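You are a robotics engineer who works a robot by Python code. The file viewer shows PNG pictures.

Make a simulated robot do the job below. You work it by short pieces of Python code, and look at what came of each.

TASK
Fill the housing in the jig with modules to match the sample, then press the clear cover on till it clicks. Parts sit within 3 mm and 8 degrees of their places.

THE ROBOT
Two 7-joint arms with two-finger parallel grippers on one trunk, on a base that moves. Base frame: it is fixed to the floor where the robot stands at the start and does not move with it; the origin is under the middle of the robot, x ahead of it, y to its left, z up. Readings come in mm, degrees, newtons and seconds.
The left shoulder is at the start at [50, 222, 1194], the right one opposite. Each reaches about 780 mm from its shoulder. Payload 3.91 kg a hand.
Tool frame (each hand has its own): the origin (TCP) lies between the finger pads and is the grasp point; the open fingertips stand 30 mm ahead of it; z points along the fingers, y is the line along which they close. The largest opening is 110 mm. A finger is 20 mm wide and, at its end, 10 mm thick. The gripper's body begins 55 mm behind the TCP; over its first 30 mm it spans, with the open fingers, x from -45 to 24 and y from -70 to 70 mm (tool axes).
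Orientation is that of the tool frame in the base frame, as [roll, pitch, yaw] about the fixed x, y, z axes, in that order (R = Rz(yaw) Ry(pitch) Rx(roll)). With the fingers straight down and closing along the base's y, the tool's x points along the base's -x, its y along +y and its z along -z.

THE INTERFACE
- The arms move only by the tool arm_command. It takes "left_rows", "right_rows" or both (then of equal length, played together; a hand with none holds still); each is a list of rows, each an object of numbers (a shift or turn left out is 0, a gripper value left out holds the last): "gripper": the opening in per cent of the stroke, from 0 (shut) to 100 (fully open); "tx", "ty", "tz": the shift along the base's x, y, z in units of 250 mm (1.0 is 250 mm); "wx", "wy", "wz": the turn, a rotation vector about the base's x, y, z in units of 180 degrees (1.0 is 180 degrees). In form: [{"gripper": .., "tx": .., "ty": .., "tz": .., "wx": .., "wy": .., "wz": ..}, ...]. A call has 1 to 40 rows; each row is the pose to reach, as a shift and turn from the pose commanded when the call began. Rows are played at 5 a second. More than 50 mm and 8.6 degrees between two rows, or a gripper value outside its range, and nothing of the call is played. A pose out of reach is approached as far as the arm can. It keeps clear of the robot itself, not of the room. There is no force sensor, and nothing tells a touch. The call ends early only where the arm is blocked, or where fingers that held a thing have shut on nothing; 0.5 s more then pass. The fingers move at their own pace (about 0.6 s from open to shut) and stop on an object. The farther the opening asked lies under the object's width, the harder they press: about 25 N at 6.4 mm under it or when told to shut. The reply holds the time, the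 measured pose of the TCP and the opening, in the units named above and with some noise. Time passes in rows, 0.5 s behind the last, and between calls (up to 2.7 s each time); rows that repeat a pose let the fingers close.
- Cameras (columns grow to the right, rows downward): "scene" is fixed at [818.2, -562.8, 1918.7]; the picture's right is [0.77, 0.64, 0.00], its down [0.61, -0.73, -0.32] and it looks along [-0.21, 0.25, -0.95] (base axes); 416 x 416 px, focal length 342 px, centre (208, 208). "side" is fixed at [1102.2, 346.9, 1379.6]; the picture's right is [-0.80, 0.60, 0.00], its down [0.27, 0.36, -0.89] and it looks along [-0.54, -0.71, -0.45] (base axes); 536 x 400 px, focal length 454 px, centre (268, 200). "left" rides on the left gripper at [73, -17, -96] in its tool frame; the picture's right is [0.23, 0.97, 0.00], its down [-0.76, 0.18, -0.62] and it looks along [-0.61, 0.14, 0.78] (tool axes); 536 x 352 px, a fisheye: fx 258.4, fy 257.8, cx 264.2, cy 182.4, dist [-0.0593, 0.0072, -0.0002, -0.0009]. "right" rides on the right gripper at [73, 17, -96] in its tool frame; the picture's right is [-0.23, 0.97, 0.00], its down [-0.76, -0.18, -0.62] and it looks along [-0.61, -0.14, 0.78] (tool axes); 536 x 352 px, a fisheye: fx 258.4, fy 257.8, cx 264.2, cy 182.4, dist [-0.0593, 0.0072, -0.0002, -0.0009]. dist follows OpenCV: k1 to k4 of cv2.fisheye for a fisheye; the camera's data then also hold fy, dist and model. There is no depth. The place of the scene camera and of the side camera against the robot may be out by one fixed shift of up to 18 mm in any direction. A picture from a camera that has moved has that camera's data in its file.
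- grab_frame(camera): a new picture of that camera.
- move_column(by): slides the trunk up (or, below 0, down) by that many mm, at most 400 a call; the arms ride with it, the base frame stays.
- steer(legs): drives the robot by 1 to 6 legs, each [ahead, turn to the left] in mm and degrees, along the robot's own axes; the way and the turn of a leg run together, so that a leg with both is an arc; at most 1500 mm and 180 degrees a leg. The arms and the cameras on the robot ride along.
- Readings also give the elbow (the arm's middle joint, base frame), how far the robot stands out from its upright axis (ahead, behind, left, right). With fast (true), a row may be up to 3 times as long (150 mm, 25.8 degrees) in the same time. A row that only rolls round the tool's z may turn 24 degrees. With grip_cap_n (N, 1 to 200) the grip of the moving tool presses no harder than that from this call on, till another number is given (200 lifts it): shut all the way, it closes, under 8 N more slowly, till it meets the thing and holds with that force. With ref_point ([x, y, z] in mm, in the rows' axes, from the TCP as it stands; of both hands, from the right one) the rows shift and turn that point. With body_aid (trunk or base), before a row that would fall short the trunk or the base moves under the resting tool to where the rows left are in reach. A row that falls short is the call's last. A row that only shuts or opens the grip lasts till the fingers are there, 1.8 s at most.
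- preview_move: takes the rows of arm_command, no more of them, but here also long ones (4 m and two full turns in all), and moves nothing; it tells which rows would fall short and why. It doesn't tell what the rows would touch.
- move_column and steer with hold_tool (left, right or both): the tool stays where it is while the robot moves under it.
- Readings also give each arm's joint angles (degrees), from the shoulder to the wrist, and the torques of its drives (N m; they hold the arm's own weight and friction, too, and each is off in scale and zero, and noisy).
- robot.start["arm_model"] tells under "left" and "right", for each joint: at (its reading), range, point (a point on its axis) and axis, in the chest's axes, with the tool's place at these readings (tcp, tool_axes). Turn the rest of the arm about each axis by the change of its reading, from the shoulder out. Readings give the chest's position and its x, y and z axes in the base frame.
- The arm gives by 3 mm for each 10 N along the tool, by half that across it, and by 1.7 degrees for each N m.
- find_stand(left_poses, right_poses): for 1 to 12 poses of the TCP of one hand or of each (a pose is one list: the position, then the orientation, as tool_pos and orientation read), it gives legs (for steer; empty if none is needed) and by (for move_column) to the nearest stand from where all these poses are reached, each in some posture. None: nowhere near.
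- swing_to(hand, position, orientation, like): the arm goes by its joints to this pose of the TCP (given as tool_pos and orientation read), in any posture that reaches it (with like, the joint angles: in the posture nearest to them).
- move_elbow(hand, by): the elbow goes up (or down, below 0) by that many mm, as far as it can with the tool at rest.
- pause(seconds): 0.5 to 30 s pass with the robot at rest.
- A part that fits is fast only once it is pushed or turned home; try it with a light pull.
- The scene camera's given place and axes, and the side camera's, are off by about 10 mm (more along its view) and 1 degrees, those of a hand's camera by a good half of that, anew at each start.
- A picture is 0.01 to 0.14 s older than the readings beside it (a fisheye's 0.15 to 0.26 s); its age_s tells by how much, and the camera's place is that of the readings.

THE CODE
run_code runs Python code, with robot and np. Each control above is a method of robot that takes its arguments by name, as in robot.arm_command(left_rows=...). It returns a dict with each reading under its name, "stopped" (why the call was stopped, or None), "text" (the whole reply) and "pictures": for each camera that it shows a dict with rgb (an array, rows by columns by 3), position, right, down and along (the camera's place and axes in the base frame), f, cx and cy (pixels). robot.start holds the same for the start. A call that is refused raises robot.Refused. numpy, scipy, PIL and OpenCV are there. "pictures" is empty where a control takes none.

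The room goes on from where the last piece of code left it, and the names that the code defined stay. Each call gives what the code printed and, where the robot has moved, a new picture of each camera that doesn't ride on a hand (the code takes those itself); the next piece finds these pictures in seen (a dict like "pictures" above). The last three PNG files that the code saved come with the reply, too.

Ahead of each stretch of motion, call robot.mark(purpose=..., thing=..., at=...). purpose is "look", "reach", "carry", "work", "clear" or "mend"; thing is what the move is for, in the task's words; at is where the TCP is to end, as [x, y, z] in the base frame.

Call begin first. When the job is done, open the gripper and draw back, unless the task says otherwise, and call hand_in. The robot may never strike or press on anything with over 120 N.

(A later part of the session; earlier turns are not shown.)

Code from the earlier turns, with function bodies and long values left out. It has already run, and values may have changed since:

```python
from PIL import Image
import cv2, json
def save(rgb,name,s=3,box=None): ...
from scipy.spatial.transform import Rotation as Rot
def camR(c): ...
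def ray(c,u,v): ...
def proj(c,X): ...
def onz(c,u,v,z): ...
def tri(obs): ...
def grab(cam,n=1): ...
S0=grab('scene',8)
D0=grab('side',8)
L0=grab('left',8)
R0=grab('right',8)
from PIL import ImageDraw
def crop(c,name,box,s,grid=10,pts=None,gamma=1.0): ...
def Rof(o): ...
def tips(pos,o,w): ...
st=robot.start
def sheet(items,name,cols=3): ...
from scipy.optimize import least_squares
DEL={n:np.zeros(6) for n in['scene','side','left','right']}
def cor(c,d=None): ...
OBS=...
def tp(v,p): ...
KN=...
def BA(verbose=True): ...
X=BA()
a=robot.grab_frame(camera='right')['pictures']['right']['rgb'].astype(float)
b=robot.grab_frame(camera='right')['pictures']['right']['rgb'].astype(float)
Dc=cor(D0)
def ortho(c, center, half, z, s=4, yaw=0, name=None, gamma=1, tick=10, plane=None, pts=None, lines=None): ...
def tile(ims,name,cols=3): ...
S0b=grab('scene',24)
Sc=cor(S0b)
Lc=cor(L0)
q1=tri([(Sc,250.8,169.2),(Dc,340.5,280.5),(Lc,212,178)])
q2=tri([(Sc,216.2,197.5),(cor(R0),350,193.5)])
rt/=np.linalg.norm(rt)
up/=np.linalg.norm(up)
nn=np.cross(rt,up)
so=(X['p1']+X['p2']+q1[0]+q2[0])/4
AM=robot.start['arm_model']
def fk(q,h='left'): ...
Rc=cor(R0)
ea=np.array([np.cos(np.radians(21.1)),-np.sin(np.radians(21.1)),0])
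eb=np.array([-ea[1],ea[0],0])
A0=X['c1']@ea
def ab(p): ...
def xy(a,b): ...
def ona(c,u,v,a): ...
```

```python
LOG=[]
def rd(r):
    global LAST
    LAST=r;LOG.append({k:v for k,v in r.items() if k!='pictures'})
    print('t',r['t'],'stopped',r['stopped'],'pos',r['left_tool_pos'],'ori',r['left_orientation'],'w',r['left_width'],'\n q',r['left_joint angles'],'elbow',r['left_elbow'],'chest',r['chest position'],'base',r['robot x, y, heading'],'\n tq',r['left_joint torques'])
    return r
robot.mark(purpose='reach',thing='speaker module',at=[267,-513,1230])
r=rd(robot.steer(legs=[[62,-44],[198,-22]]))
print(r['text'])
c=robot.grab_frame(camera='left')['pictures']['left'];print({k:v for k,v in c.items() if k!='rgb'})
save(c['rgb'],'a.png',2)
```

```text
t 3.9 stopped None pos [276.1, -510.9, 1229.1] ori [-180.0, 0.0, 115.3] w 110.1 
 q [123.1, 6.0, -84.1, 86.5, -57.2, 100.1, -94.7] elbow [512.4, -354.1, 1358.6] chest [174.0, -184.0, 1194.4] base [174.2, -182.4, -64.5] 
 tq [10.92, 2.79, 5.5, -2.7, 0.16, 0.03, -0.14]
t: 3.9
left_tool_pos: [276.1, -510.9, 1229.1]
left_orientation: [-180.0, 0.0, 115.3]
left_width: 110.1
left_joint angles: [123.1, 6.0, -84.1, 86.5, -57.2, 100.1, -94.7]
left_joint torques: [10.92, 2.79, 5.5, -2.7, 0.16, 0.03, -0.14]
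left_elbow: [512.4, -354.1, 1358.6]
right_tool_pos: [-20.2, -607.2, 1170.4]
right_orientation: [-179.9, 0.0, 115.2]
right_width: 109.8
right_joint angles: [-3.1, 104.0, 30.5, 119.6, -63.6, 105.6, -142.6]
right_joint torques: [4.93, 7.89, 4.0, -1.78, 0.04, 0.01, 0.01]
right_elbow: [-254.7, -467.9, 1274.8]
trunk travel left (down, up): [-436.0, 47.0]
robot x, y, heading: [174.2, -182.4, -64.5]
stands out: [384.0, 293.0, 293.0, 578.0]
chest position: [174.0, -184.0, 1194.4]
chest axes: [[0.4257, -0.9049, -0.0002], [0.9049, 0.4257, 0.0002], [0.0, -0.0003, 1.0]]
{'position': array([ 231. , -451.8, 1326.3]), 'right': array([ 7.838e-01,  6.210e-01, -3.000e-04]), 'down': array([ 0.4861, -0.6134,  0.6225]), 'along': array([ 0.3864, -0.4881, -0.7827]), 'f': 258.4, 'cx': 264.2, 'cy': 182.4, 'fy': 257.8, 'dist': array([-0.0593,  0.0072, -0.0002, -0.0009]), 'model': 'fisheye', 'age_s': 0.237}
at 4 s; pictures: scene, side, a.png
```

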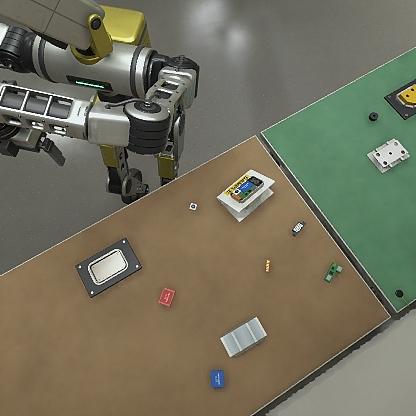

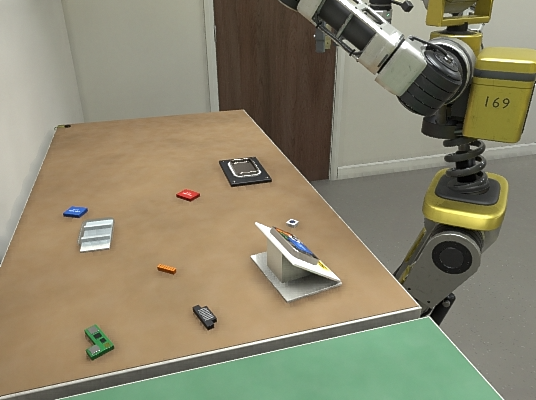

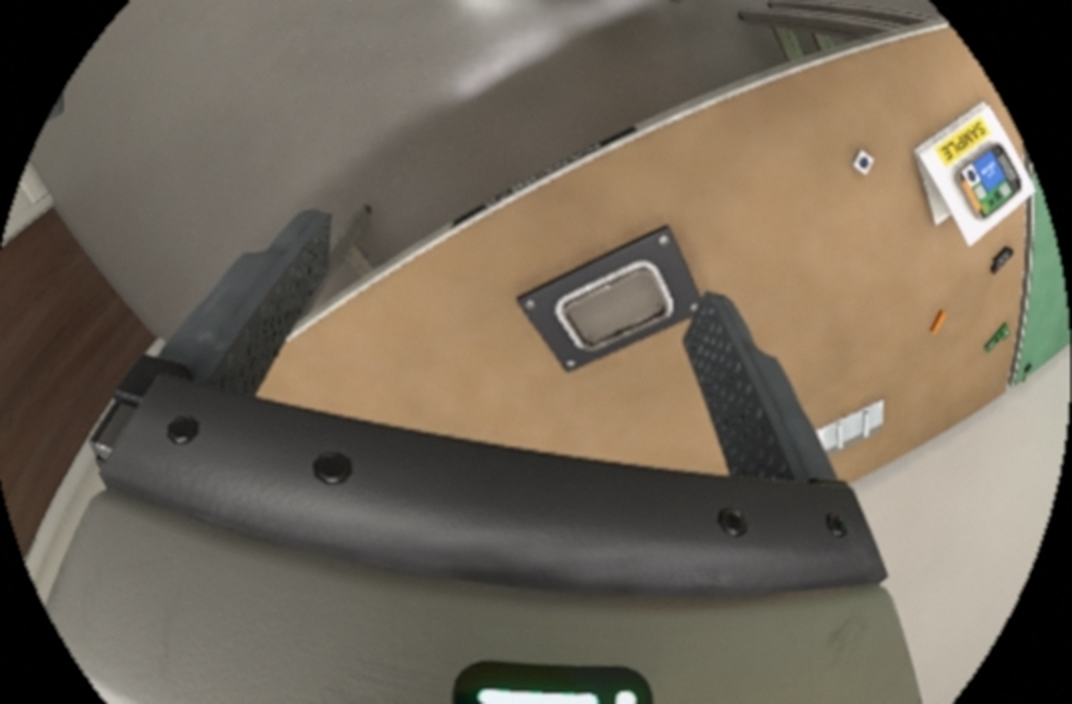

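```python
from scipy.interpolate import PchipInterpolator, CubicSpline
TH=-21.1
def Rpsi(psi): return Rot.from_euler('z',psi+TH,degrees=True).as_matrix()@np.diag([-1.,1,-1])
def psiof(R): return (np.degrees(np.arctan2(-R[1,0],-R[0,0]))-TH+180)%360-180
AX=np.array([[0,-1,0],[1,0,0],[0,0,1],[0,-1,0],[0,0,1],[0,-1,0],[0,0,1]],float)
PT=np.array([[50,157.8,0],[50,222.2,0],[50,222.2,-89.3],[70,222.2,-297.6],[50,222.2,-389.7],[50,222.2,-585.6],[50,222.2,-640.6]])
def fk2(q):
    T=np.eye(4)
    for a,p,t in zip(AX,PT,q):
        R=Rot.from_rotvec(a*np.radians(t)).as_matrix();A=np.eye(4);A[:3,:3]=R;A[:3,3]=p-R@p;T=T@A
    return T[:3,:3]@np.array([50,222.2,-775.6])+T[:3,3],T[:3,:3]@np.diag([-1.,1,-1])
# axes at zero pose from the given model
for i in range(7):
    q=np.zeros(7);q[i]=1;AX[i]=np.round(Rot.from_matrix(fk(q)[1]@fk(np.zeros(7))[1].T).as_rotvec()/np.radians(1))
print(AX.tolist(),fk2(AM['left']['at'])[0],AM['left']['tcp'])
VW={}
STAND=1
def snap(name,n=12):
    c=grab('left',n);c['name']='left';c['rd']={k:v for k,v in LAST.items() if k not in('pictures','text')};c['stand']=STAND
    VW[name]=c;return c
L0['rd']={k:v for k,v in st.items() if k not in('pictures','text')};L0['stand']=0;VW['L0']=L0
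snap('L1')
CMD={'p':np.array([276.5,-510.5,1230.]),'psi':psiof(Rof(LAST['left_orientation'])),'g':100.}
def mkrows(wps,v=36,w=7,nmin=3,hold=0,smooth=False):
    # wps: list of (x,y,z,psi,gripper%) ; eased path from the commanded pose
    W=np.array([[*CMD['p'],CMD['psi'],CMD['g']]]+[list(x) for x in wps],float)
    seg=np.maximum(np.maximum(np.linalg.norm(np.diff(W[:,:3],axis=0),axis=1)/v,np.abs(np.diff(W[:,3]))/w),.3)
    s=np.r_[0,np.cumsum(seg)];f=PchipInterpolator(s,W)
    n=max(nmin,int(np.ceil(s[-1]))+2)
    while True:
        vel=np.minimum(np.minimum(np.arange(n)+.7,n-np.arange(n)-.5)/2.5,1);t=np.cumsum(vel)/vel.sum()*s[-1];t[-1]=s[-1]
        Q=f(t);D=np.diff(np.vstack([W[0],Q]),axis=0)
        if np.linalg.norm(D[:,:3],axis=1).max()<48 and np.abs(D[:,3]).max()<8.4:break
        n+=1
    rows=[{'tx':(q[0]-W[0,0])/250,'ty':(q[1]-W[0,1])/250,'tz':(q[2]-W[0,2])/250,'wz':(q[3]-W[0,3])/180,'gripper':float(np.clip(q[4],0,100))} for q in Q]
    return rows+[rows[-1]]*hold,W[-1]
def prev(wps,**k):
    rows,_=mkrows(wps,**k);r=robot.preview_move(left_rows=rows);print(len(rows),'rows:',r['text']);return r
def go(wps,cap=None,**k):
    rows,E=mkrows(wps,**k)
    r=robot.arm_command(left_rows=rows,**({'grip_cap_n':cap} if cap else {}))
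    CMD.update(p=E[:3].copy(),psi=E[3],g=E[4]);r['cmd']=E.copy();r['stand']=STAND;print('cmd',E.round(1));return rd(r)
print(CMD)
wp=[(540,-430,1150,-15,100),(662,-176,1020,15,100)]
r=prev(wp);print(r.keys())
```

```text
[[0.0, -1.0, -0.0], [1.0, -0.0, 0.0], [-0.0, 0.0, 1.0], [0.0, -1.0, 0.0], [0.0, -0.0, 1.0], [0.0, -1.0, 0.0], [0.0, 0.0, 1.0]] [338.50032684 -45.76853993  35.76328109] [338.5, -45.8, 35.8]
{'p': array([ 276.5, -510.5, 1230. ]), 'psi': np.float64(-43.599999999999994), 'g': 100.0}
19 rows: every row is in reach
dict_keys(['stopped', 'text', 'every row is in reach', 'pictures'])
at 4 s; pictures: scene, side
```

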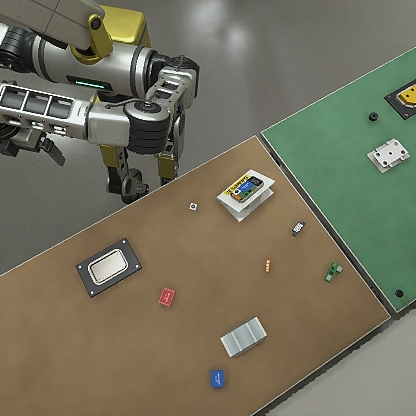

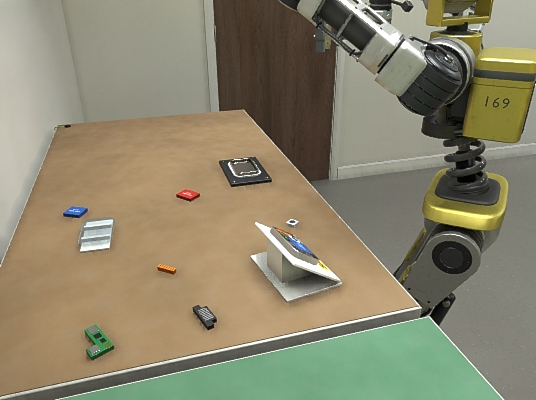

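```python
robot.mark(purpose='look',thing='sample',at=[662,-176,1020])
r=go(wp);c=snap('L2',16);print(c['position'])
save(np.clip(c['rgb'],0,255),'a.png',3)
```

```text
cmd [ 662. -176. 1020.   15.  100.]
t 8.2 stopped None pos [660.9, -176.6, 1022.1] ori [-179.8, 0.1, 173.9] w 110.1 
 q [104.0, 120.8, -94.4, 133.5, -89.9, 100.2, -108.5] elbow [579.6, 94.9, 1161.0] chest [174.4, -184.3, 1194.5] base [174.5, -182.9, -64.5] 
 tq [0.4, -1.65, 5.25, 0.62, 0.13, -0.01, -0.08]
[ 586.5 -184.9 1118.5]
at 8 s; pictures: scene, side, a.png
```

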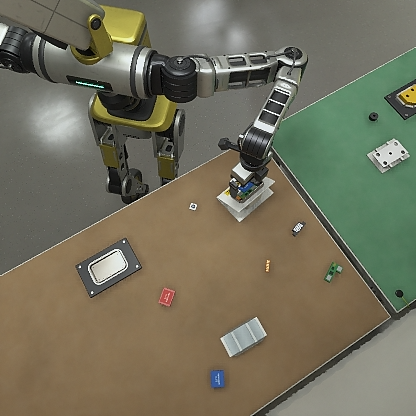

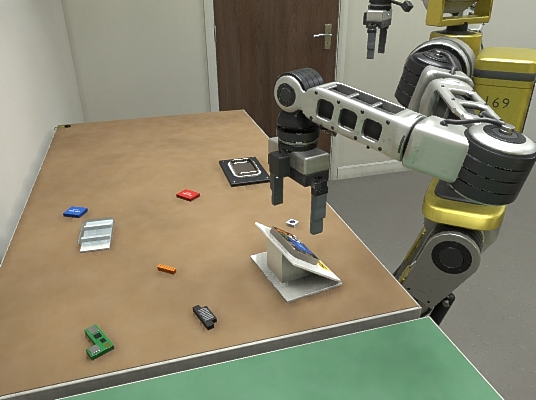

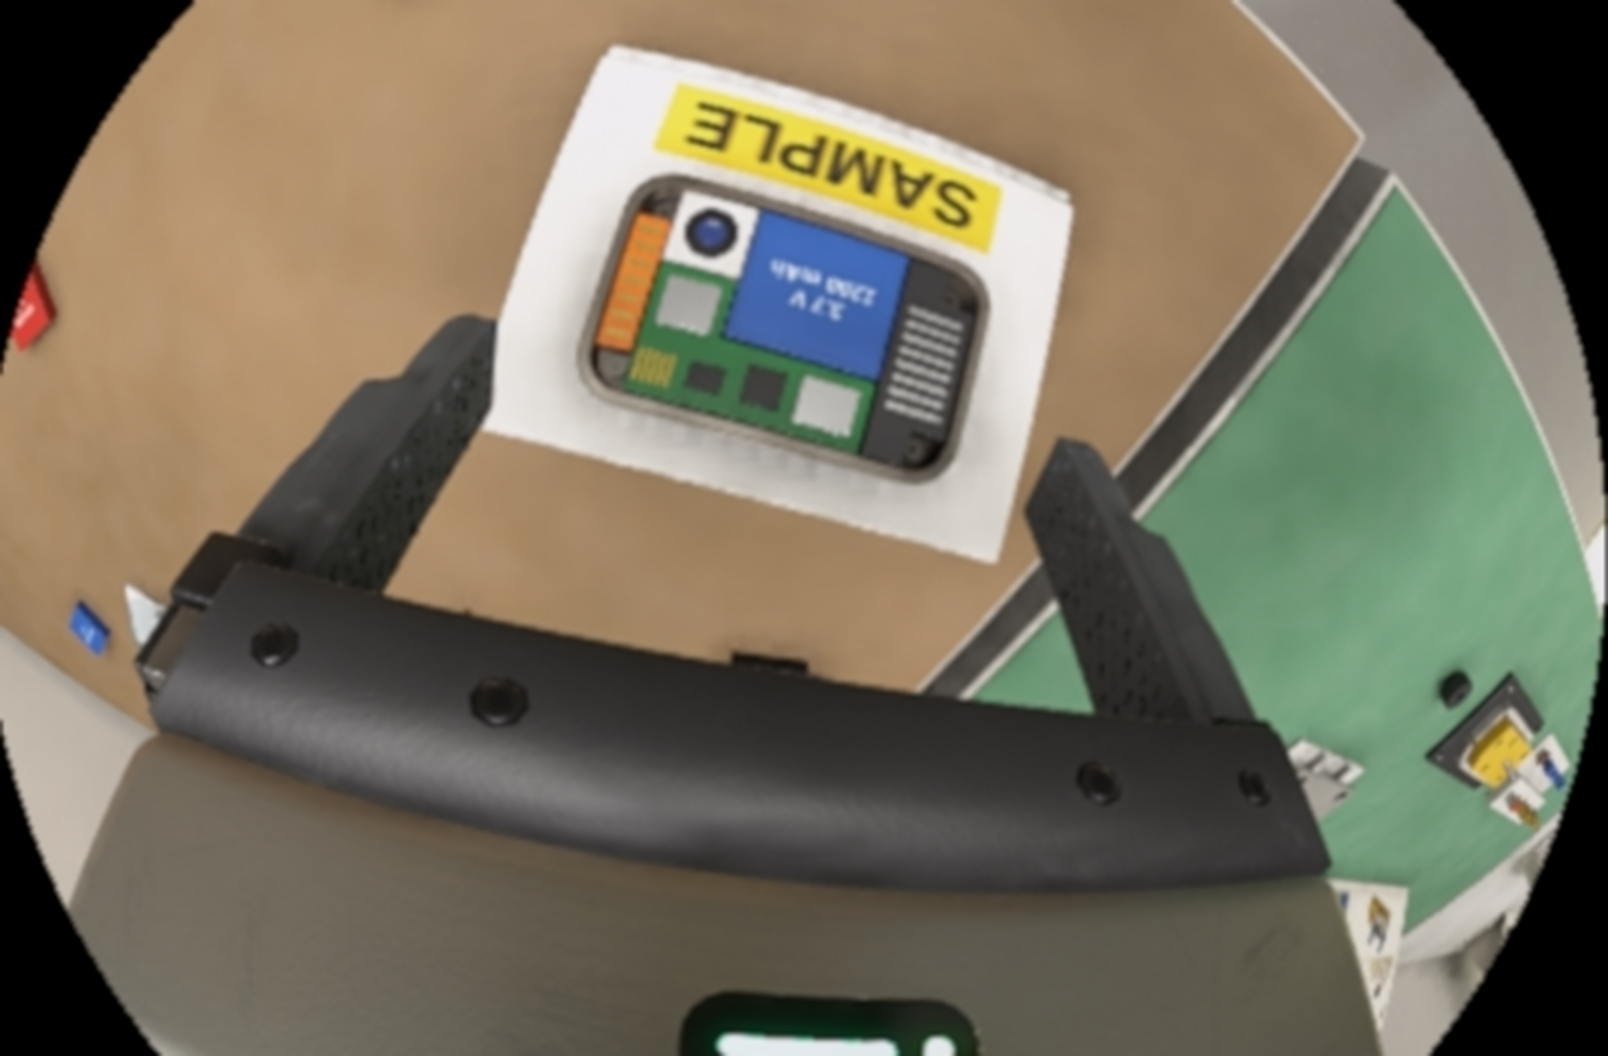

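```python
L1=VW['L1'];L2=VW['L2']
D2=grab('side',12);D2['name']='side'
def around(c,u,v,h=15,s=12,g=1): return (c,(int(u)-h,int(v)-h,int(u)+h,int(v)+h),s,g)
sheet([around(L2,203,17),around(L2,357,67),around(L2,162,143),around(L2,332,187),around(L2,458,52),around(L2,30,209),around(L1,332,120),around(L1,346,153),around(L1,285,182),around(L1,265,152),around(L1,431,81),around(L1,469,160),around(L1,500,130),around(L1,498,168),around(L1,484,120),around(L1,459,76)],'a.png',4)
tile([crop(D2,None,(245,180,345,305),8),crop(L1,None,(450,45,525,130),10)],'b.png',2)
for k,c in VW.items():
    r=c['rd'];p,R=fk2(r['left_joint angles']);A=np.array(r['chest axes']).T
    print(k,A@p+r['chest position'],r['left_tool_pos'],c['position']-A@R@[73,-17,-96],Rot.from_matrix(A@R).as_euler('xyz',degrees=True).round(2),r['left_orientation'],(camR(c)@A@R).round(4).tolist())
```

```text
L0 [ 339.13222011  -46.53236749 1231.84187852] [339.4, -45.9, 1229.5] [ 339.68387265  -45.24967547 1231.29666273] [-1.7995e+02  1.0000e-02 -1.7990e+02] [180.0, 0.0, -179.8] [[0.2272, 0.9739, -0.0005], [-0.7618, 0.1773, -0.623], [-0.6066, 0.1419, 0.7822]]
L1 [ 276.75660696 -510.02447885 1230.1031831 ] [276.1, -510.9, 1229.1] [ 277.49770198 -510.56869446 1230.29307601] [-179.99   -0.    115.26] [-180.0, 0.0, 115.3] [[0.2272, 0.9739, 0.0001], [-0.7622, 0.1777, -0.6226], [-0.6064, 0.1413, 0.7826]]
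L2 [ 661.17992623 -176.95219728 1022.61222391] [660.9, -176.6, 1022.1] [ 660.99985649 -176.45680519 1022.51860322] [-1.7975e+02  7.0000e-02  1.7369e+02] [-179.8, 0.1, 173.9] [[0.2285, 0.9736, -0.0007], [-0.7618, 0.1783, -0.6228], [-0.6062, 0.1429, 0.7824]]
at 8 s; pictures: a.png, b.png
```

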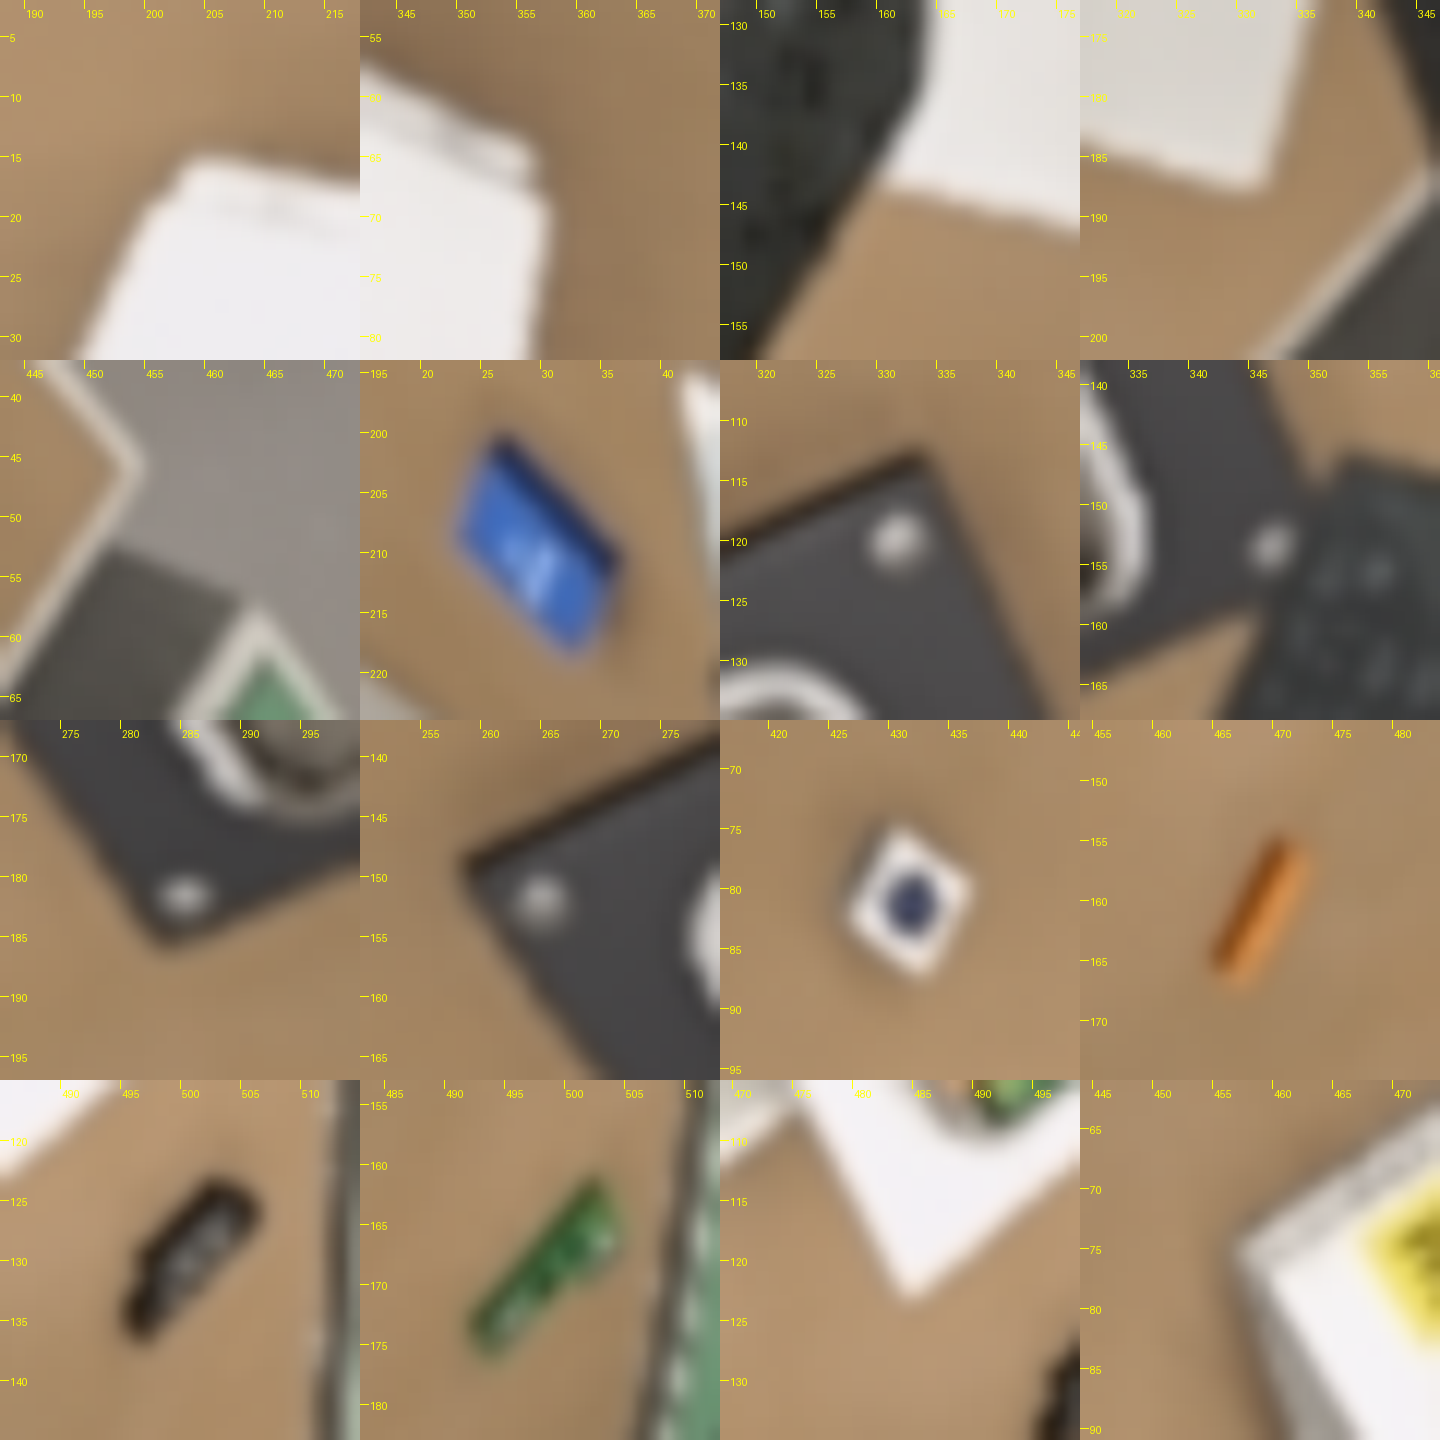

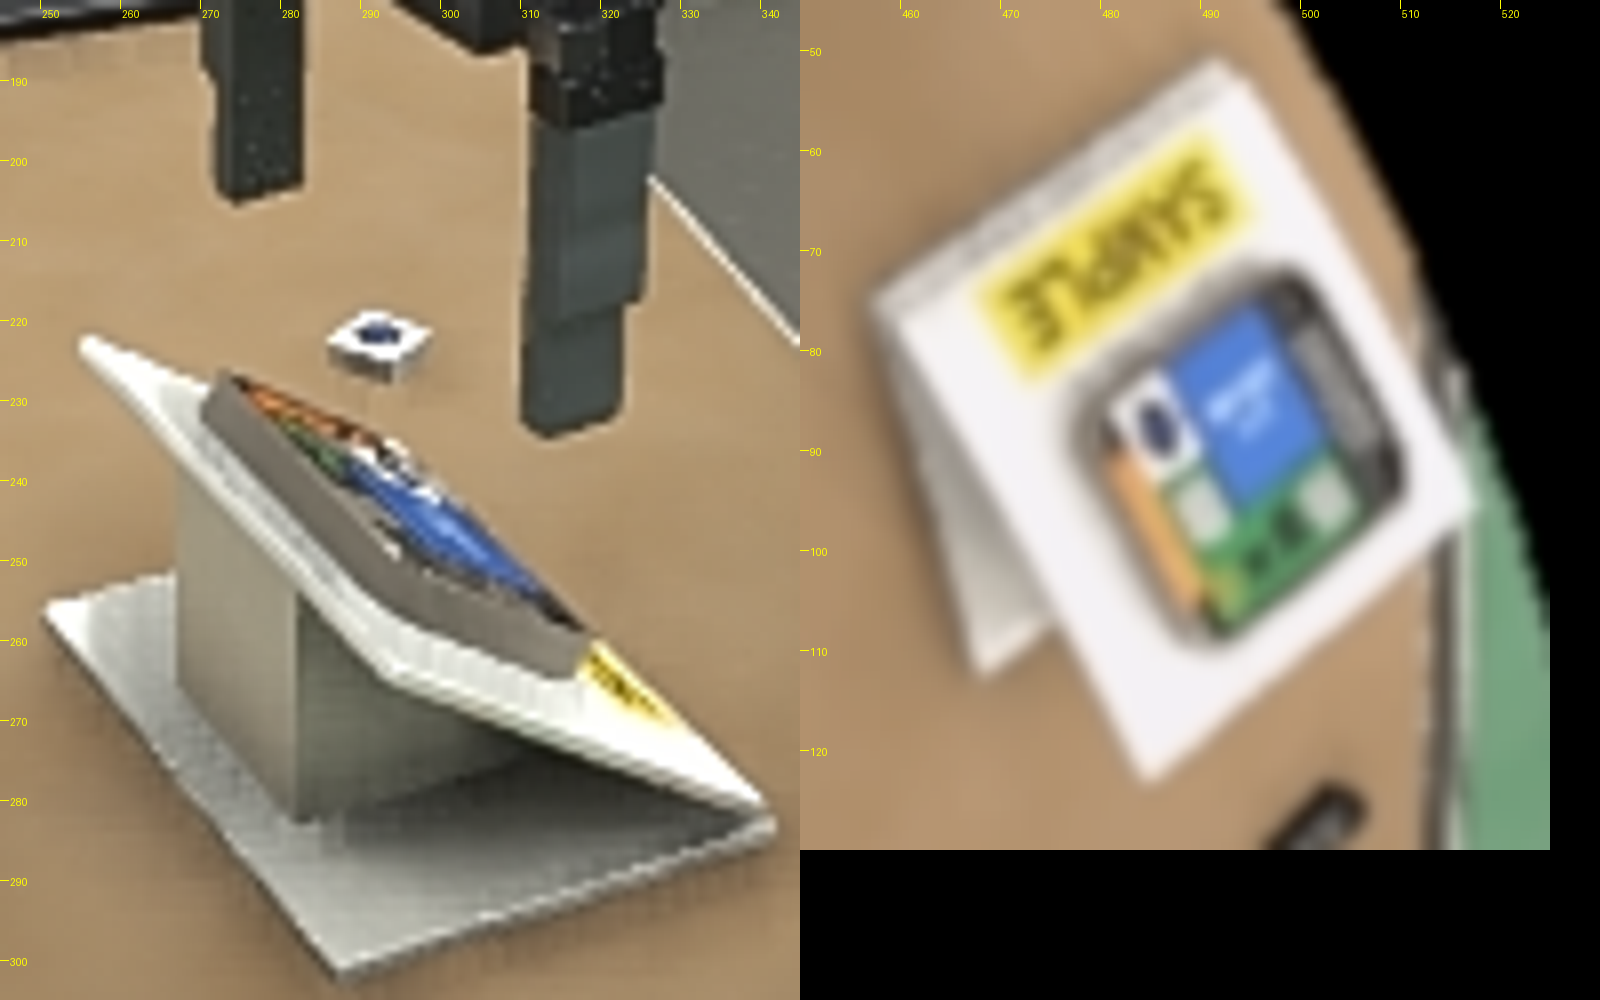

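```python
MR=np.array([[0.2276,0.9738,0],[-0.7619,0.1781,-0.6228],[-0.6064,0.1418,0.7824]]);U,_,Vt=np.linalg.svd(MR);MR=U@Vt
MP=np.array([73,-17,-96.])
def toolest(c):
    r=c['rd'];p,R=fk2(r['left_joint angles']);A=np.array(r['chest axes']).T
    Rm=Rot.from_matrix([A@R,Rof(r['left_orientation']),camR(c).T@MR]).mean().as_matrix()
    pm=np.mean([A@p+r['chest position'],r['left_tool_pos'],c['position']-Rm@MP],0)
    return pm,Rm
def lcam(c,tool=None,d=None):
    p,R=c['tool'] if tool is None else tool; d=DEL['left'] if d is None else d
    c2=dict(c);c2['position']=p+R@(MP+MR.T@d[:3]);c2['right'],c2['down'],c2['along']=Rot.from_rotvec(np.radians(d[3:6])).as_matrix()@MR@R.T
    return c2
_snap=snap
def snap(name,n=14):
    c=_snap(name,n);c['tool0']=c['tool']=toolest(c);print(name,'tool',c['tool'][0].round(2),'psi',round(psiof(c['tool'][1]),2),'z-axis',c['tool'][1][:,2].round(4));return c
for c in VW.values(): c['tool0']=c['tool']=toolest(c)
FIX={'S0':S0,'D0':D0,'R0':R0}
OBS+=[('L1','sA',331.6,119.9,.3),('L1','sB',346.9,153.4,.3),('L1','sC',285.4,181.5,.3),('L1','sD',265,151.8,.3),('L1','cam',431.9,81.3,.3),('L1','orange',469.9,161.2,.6),('L1','spk',500.9,130,.7),('L1','p2',484.8,123.6,.5),('L1','p1',517.6,95.8,.7),('L1','p4',468.2,113.3,.7),
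('L2','c1',454.5,45.7,1),('L2','c2',464.3,58.6,1),('L2','p1',332.4,188.4,.5),('L2','blue',29.2,210.8,.6),('L2','q1',358.2,68.3,.7),('L2','q2',200.3,19,.7),('S0','q1',250.8,169.2,.6),('D0','q1',340.5,280.2,.6),('S0','q2',216.2,197.5,.6),('R0','q2',350,193.5,.7),('L1','q2',458.7,76.6,.8),
('L2','slens',236.9,77.3,.3),('L1','slens',485.9,87.3,.3),('L0','slens',160.6,186.4,.3),('S0','slens',236.7,191.5,.3)]
FING=[((10,-55,30),165.6,106.8),((-10,-55,30),163.7,136.5),((10,55,30),352.5,145),((-10,55,30),340.7,170)]
TK=[('D0','L0',(0,-60,30),460.5,78,1),('D0','L0',(0,60,30),528,90.8,1.5),('S0','L0',(-10,-55,30),174,60,1),('S0','L0',(-10,55,30),200.5,33.7,1),('D0','L2',(-10,-55,30),274.5,206,.6),('D0','L2',(10,-55,30),283,203.3,.6),('D0','L2',(-10,55,30),309.8,233,.6)]
KN=[k for k in KN if k[0]=='R0']+KN[8:10]+[KN[12]]
CONS=[lambda X:np.array([X['sA'][2]-X[s][2] for s in('sB','sC','sD')]+[X['c1'][2]-X['c2'][2],X['red'][2]-X['blue'][2]])/.2]
def getc(v): return lcam(VW[v]) if v in VW else cor(FIX[v])
ID=(np.zeros(3),np.eye(3))
def BA2(verbose=True,show=None):
    global X
    names=sorted({o[1] for o in OBS}); cams=list(DEL); vs=sorted({o[0] for o in OBS if o[0] in VW}|{t[1] for t in TK})
    X0=[tri([(getc(o[0]),o[2],o[3]) for o in OBS if o[1]==n])[0] for n in names];n0=24+6*len(vs)
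    def un(x):
        d={c:x[6*i:6*i+6] for i,c in enumerate(cams)}
        T={v:(VW[v]['tool0'][0]+x[24+6*i:27+6*i],Rot.from_rotvec(np.radians(x[27+6*i:30+6*i])).as_matrix()@VW[v]['tool0'][1]) for i,v in enumerate(vs)}
        return d,T,dict(zip(names,x[n0:].reshape(-1,3)))
    def f(x):
        d,T,Xd=un(x)
        C={k:cor(v,d[v['name']]) for k,v in FIX.items()};C.update({v:lcam(VW[v],T[v],d['left']) for v in vs});ct=lcam(L0,ID,d['left'])
        r=[(proj(C[v],Xd[n])-[u,w])/s for v,n,u,w,s in OBS]+[(proj(ct,p)-[u,w])/.6 for p,u,w in FING]+[(proj(C[v],T[l][0]+T[l][1]@p)-[u,w])/s for v,l,p,u,w,s in TK]+[(proj(C[v],p)-[u,w])/s for v,p,u,w,s in KN]
        for c in cams: r.append(d[c]/(np.array([12,12,15,1,1,1])*(1 if c in('scene','side') else .5)))
        r.append((x[24:n0].reshape(-1,6)/[.4,.4,.4,.07,.07,.07]).ravel())
        return np.concatenate(r+[k(Xd) for k in CONS])
    s=least_squares(f,np.concatenate([DEL[c] for c in cams]+[np.zeros(6*len(vs))]+X0),loss='soft_l1',f_scale=1.5)
    d,T,X=un(s.x);DEL.update(d)
    for v in vs: VW[v]['tool']=T[v]
    sd=np.sqrt(np.diag(np.linalg.inv(s.jac.T@s.jac)))
    if verbose:
        print('left',DEL['left'].round(2),'+-',sd[12:18].round(2))
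        for i,n in enumerate(names):
            if show is None or n in show: print(n,X[n].round(1),sd[n0+3*i:n0+3*i+3].round(1))
        r=f(s.x);print('fing',(r[2*len(OBS):2*len(OBS)+2*len(FING)]*.6).round(1))
        print('big',[(o[0],o[1],r[2*i:2*i+2].round(1)) for i,o in enumerate(OBS+FING+TK) if np.abs(r[2*i:2*i+2]).max()>2])
        print({v:s.x[24+6*i:30+6*i].round(2).tolist() for i,v in enumerate(vs)})
np.set_printoptions(suppress=True,linewidth=160)
BA2()
rt=X['p2']-X['p1']+X['q2']-X['q1'];rt[2]=0;print(np.linalg.norm(rt)/2);rt/=np.linalg.norm(rt)
up=(X['p1']+X['p2']-X['q1']-X['q2'])/2;up-=rt*(up@rt);print(np.linalg.norm(up));up/=np.linalg.norm(up);nn=np.cross(rt,up);print(np.degrees(np.arcsin(up[2])))
so=(X['p1']+X['p2']+X['q1']+X['q2'])/4;hs=(X['slens']-so)@nn;print('lens above plate',hs)
ortho(lcam(L2),None,(60,40),None,13,plane=(so+nn*hs+up*12,rt,up),name='a.png',gamma=.7,tick=5)
```

```text
left [ 2.58  4.36  1.42  0.23 -0.26  0.13] +- [0.36 0.39 0.51 0.12 0.1  0.08]
blue [ 919.3 -650.7  885.6] [1.6 1.7 1.5]
c1 [560.7  28.4 878.4] [1.  1.  1.1]
c2 [568.9  50.  878.4] [1.  1.  1.1]
cam [ 557.6 -307.8  887.1] [0.8 0.7 0.9]
orange [ 851.3 -316.5  888.1] [1.3 1.4 1.4]
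p1 [ 720.6 -108.   956. ] [1.1 0.9 1.3]
p2 [ 692.8 -255.8  957.7] [1.2 1.2 1.3]
p3 [ 732.6 -110.2  885.2] [1.5 1.5 1.8]
p4 [ 704.2 -258.1  885.5] [1.3 1.3 1.6]
q1 [626.7 -91.1 892.1] [0.8 0.9 1.3]
q2 [ 599.9 -238.2  887.6] [0.9 0.8 1.8]
red [ 672.  -571.8  885.6] [1.4 1.4 1.5]
sA [ 461.7 -527.8  886.5] [0.9 0.8 1.2]
sB [ 543.9 -559.1  886.5] [1.  0.9 1.2]
sC [ 492.  -697.3  886.5] [1.1 1.1 1.2]
sD [ 409.4 -665.9  886.5] [1.  1.1 1.2]
slens [ 643.9 -196.8  929.6] [0.7 0.5 1.2]
spk [ 858.1 -163.1  888.4] [1.3 1.5 1.5]
fing [ 0.2 -0.6  0.6  0.3 -0.2 -0.2 -0.8  0.9]
big []
{'L0': [-0.09, 0.03, 0.13, 0.0, -0.0, -0.03], 'L1': [0.1, 0.25, -0.04, 0.02, -0.01, 0.11], 'L2': [0.01, -0.31, -0.07, -0.02, -0.0, -0.02]}
149.98605240774847
116.23382589298217
35.22881224581772
lens above plate 11.707154880614345
at 8 s; pictures: a.png
```

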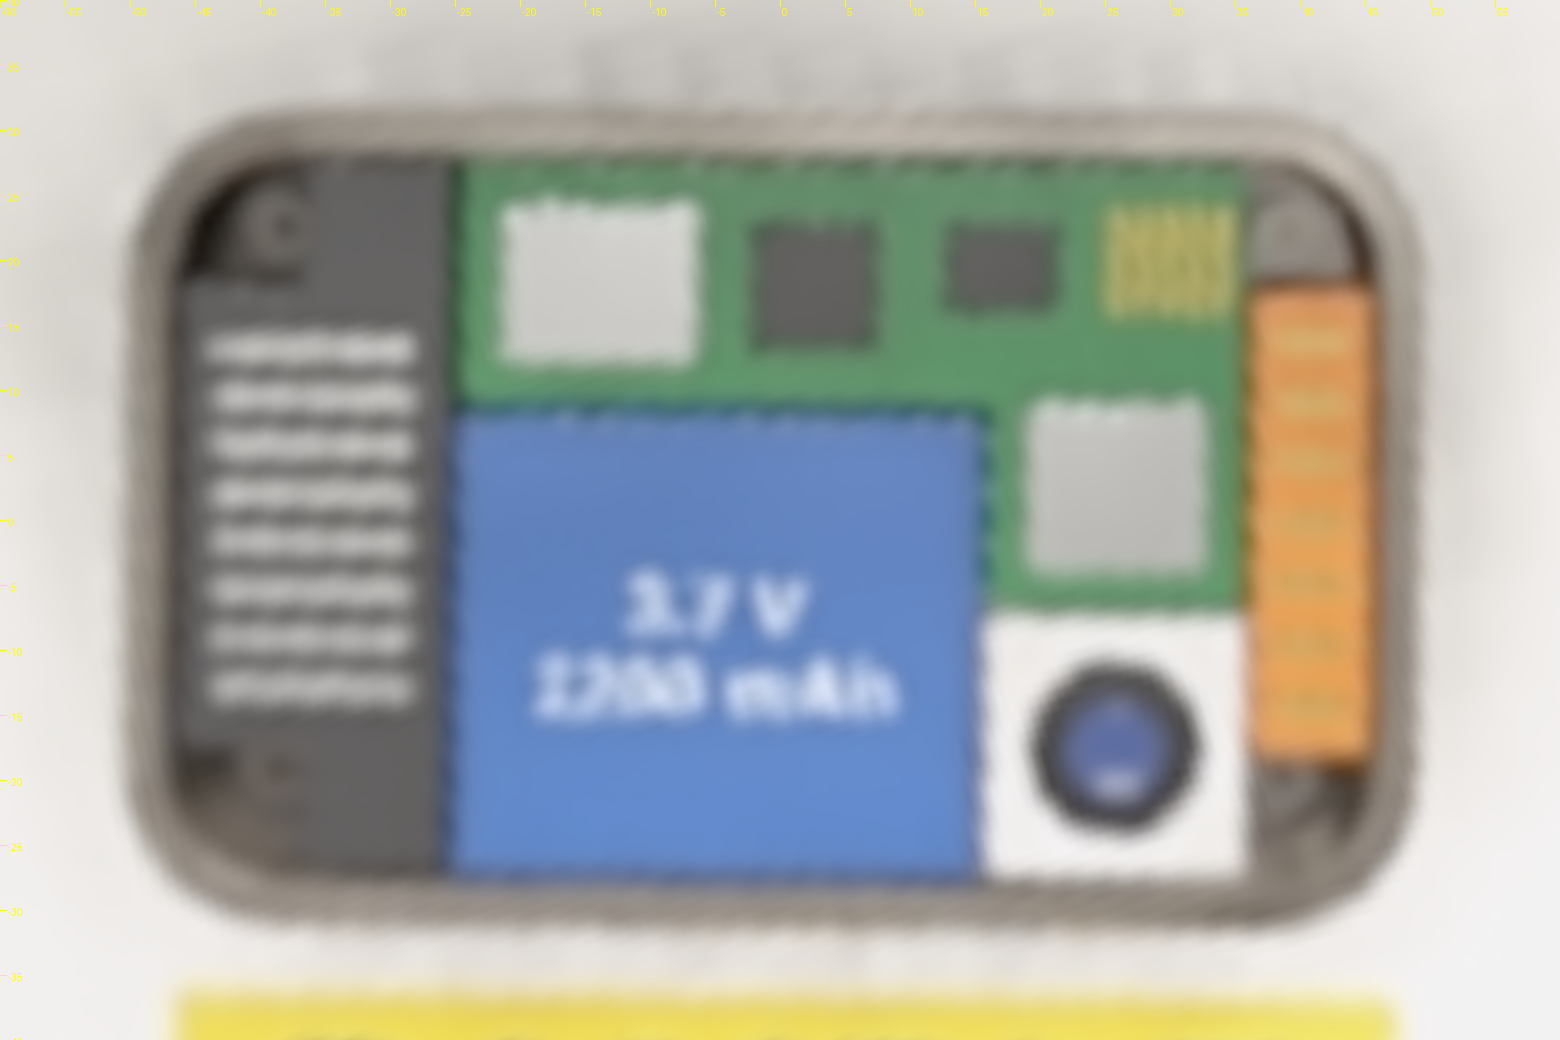

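```python
Sc=cor(S0b);Dc=cor(D2)
PARTS={'spk':(858,-163),'orange':(851,-316.5),'cam':(557.6,-307.8),'board':(1012,-211),'blue':(919,-651),'cover':(911,-522)}
tile([ortho(Dc,p,40,887,6,TH) for p in PARTS.values()],'b.png')
wp=[(790,-165,1005,80,55),(858,-163,948,107,42)]
r=prev(wp)
if r['every row is in reach']:
    robot.mark(purpose='reach',thing='speaker module',at=[858,-163,912])
    r=go(wp);c=snap('L3');save(np.clip(c['rgb'],0,255),'a.png',3)
```

```text
16 rows: every row is in reach
at 8 s; pictures: scene, side, b.png
```

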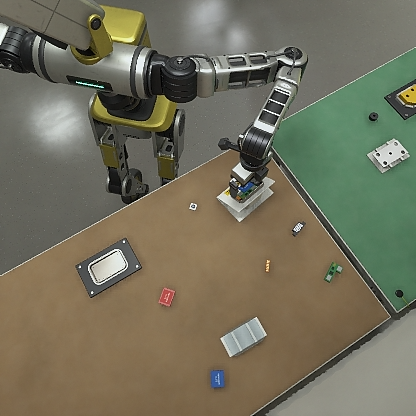

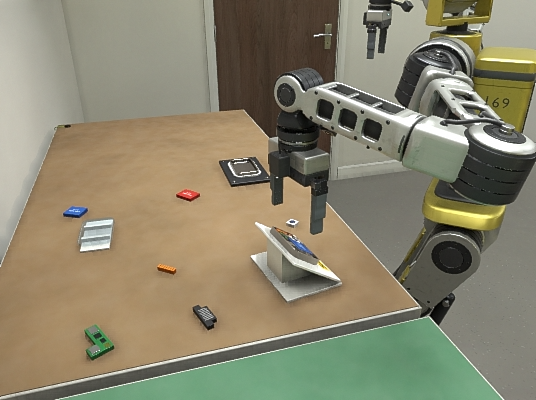

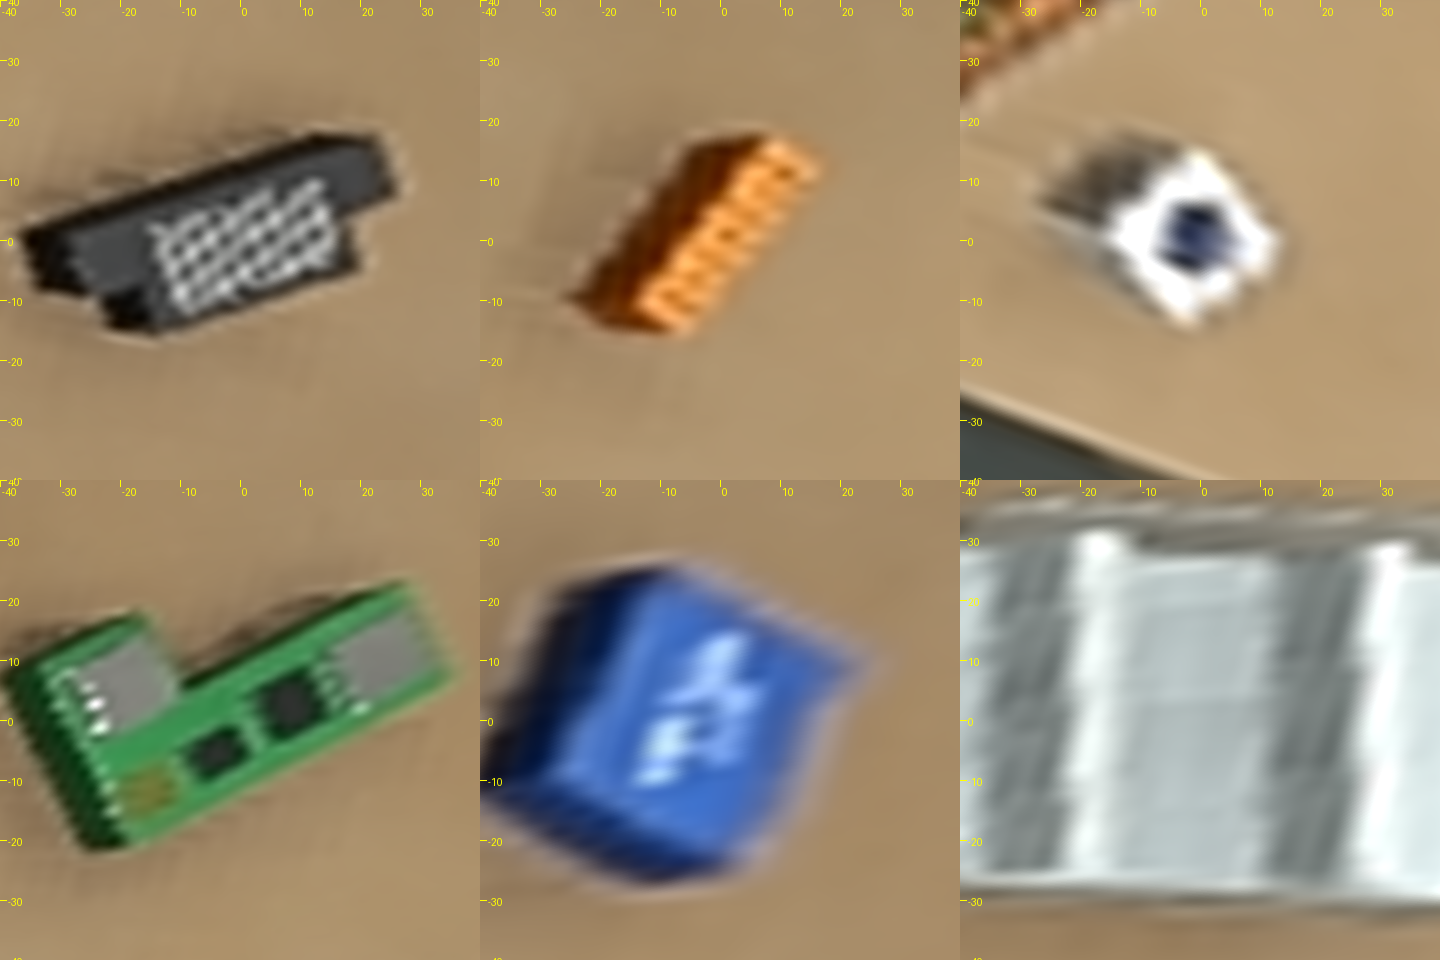

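```python
def ok(wps,**k): return 'every row is in reach' in prev(wps,**k)['text']
wp=[(790,-165,1005,80,55),(859,-163,946,108,42)]
if ok(wp):
    robot.mark(purpose='reach',thing='speaker module',at=[859,-163,913])
    r=go(wp);c=snap('L3');save(np.clip(c['rgb'],0,255),'a.png',3)
```

```text
16 rows: every row is in reach
cmd [ 859. -163.  946.  108.   42.]
t 12.6 stopped None pos [859.5, -160.8, 945.8] ori [179.7, -0.1, -92.9] w 44.9 
 q [100.2, 101.8, -108.4, 82.0, -90.7, 81.6, -47.6] elbow [644.8, 28.0, 1179.4] chest [174.5, -184.8, 1193.0] base [174.5, -182.9, -64.5] 
 tq [3.52, -1.76, 6.57, 0.64, 0.12, 0.04, -0.09]
L3 tool [ 859.73 -161.22  946.27] psi 108.13 z-axis [-0.0051 -0.0003 -1.    ]
at 13 s; pictures: scene, side, a.png
```

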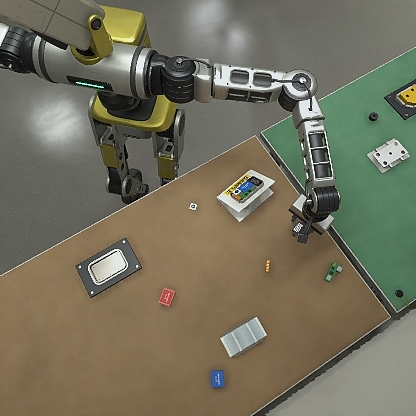

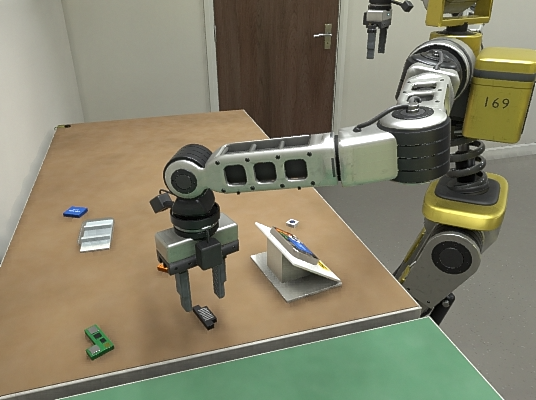

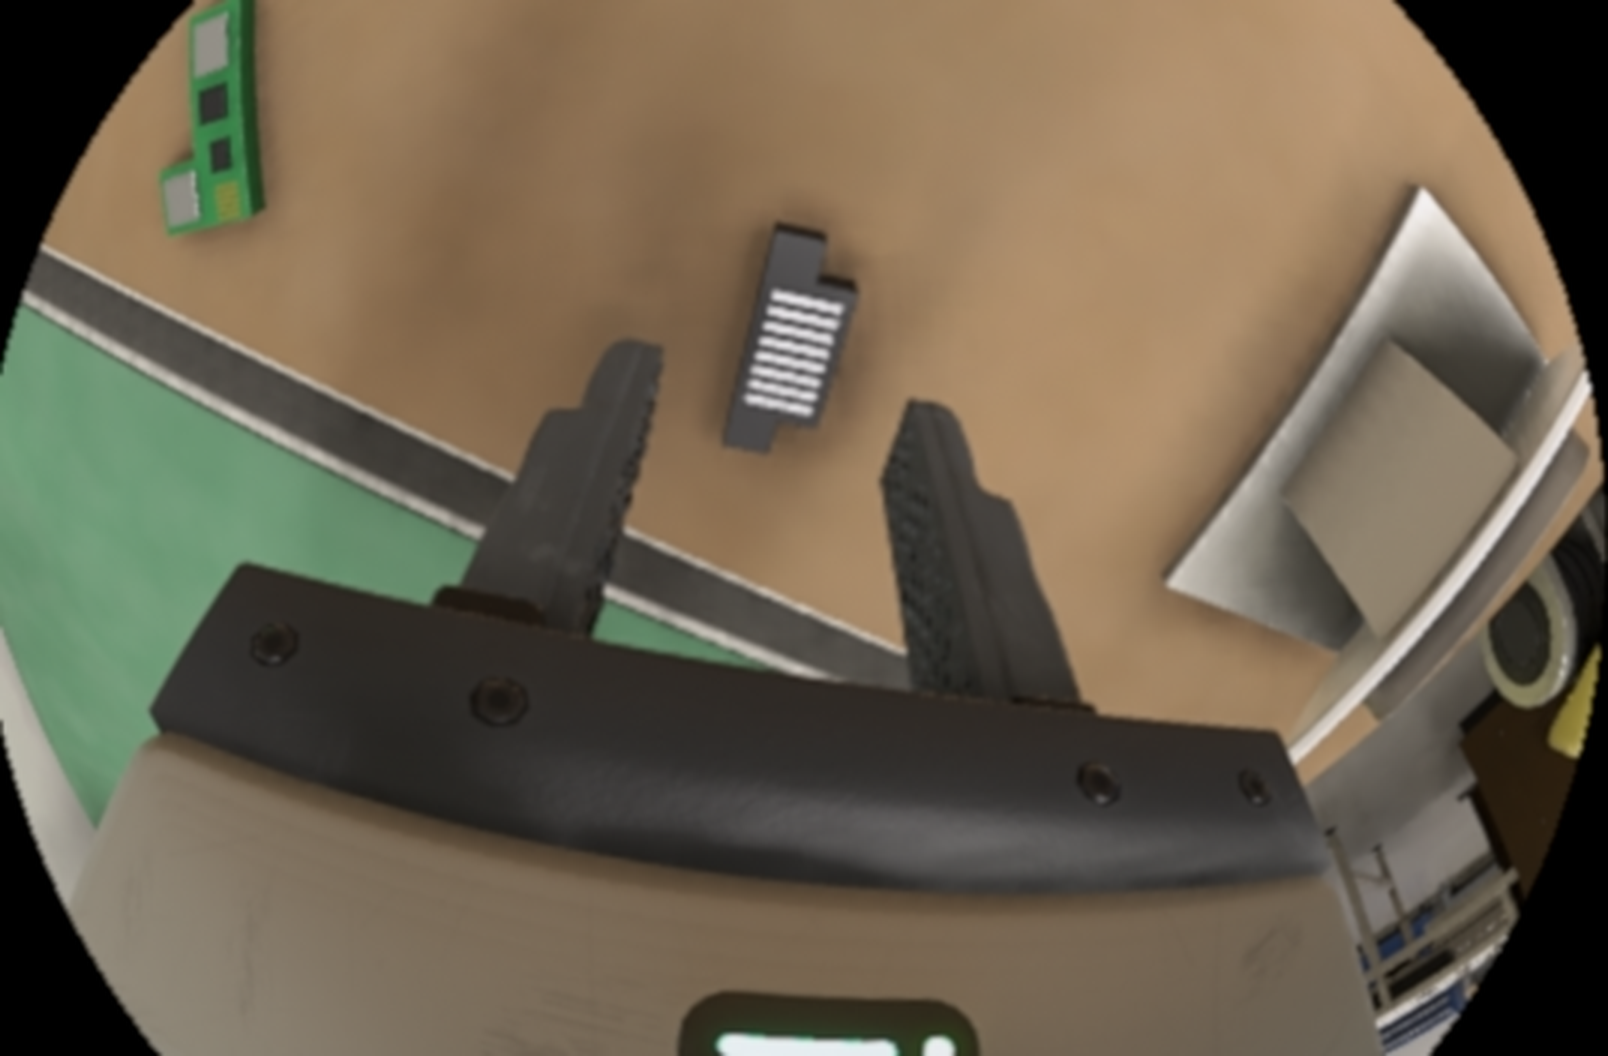

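```python
L3=VW['L3'];D3=grab('side',12);D3['name']='side'
crop(L3,'a.png',(190,65,330,175),11,grid=5,gamma=.7)
tile([crop(D3,None,(172,280,236,336),13,grid=5,gamma=.7),crop(D3,None,(70,312,134,368),13,grid=5,gamma=.7),crop(L3,None,(40,0,110,85),9,grid=5,gamma=.7),crop(L3,None,(380,50,490,210),5,grid=10,gamma=.8)],'b.png',2)
```

```text
at 13 s; pictures: a.png, b.png
```

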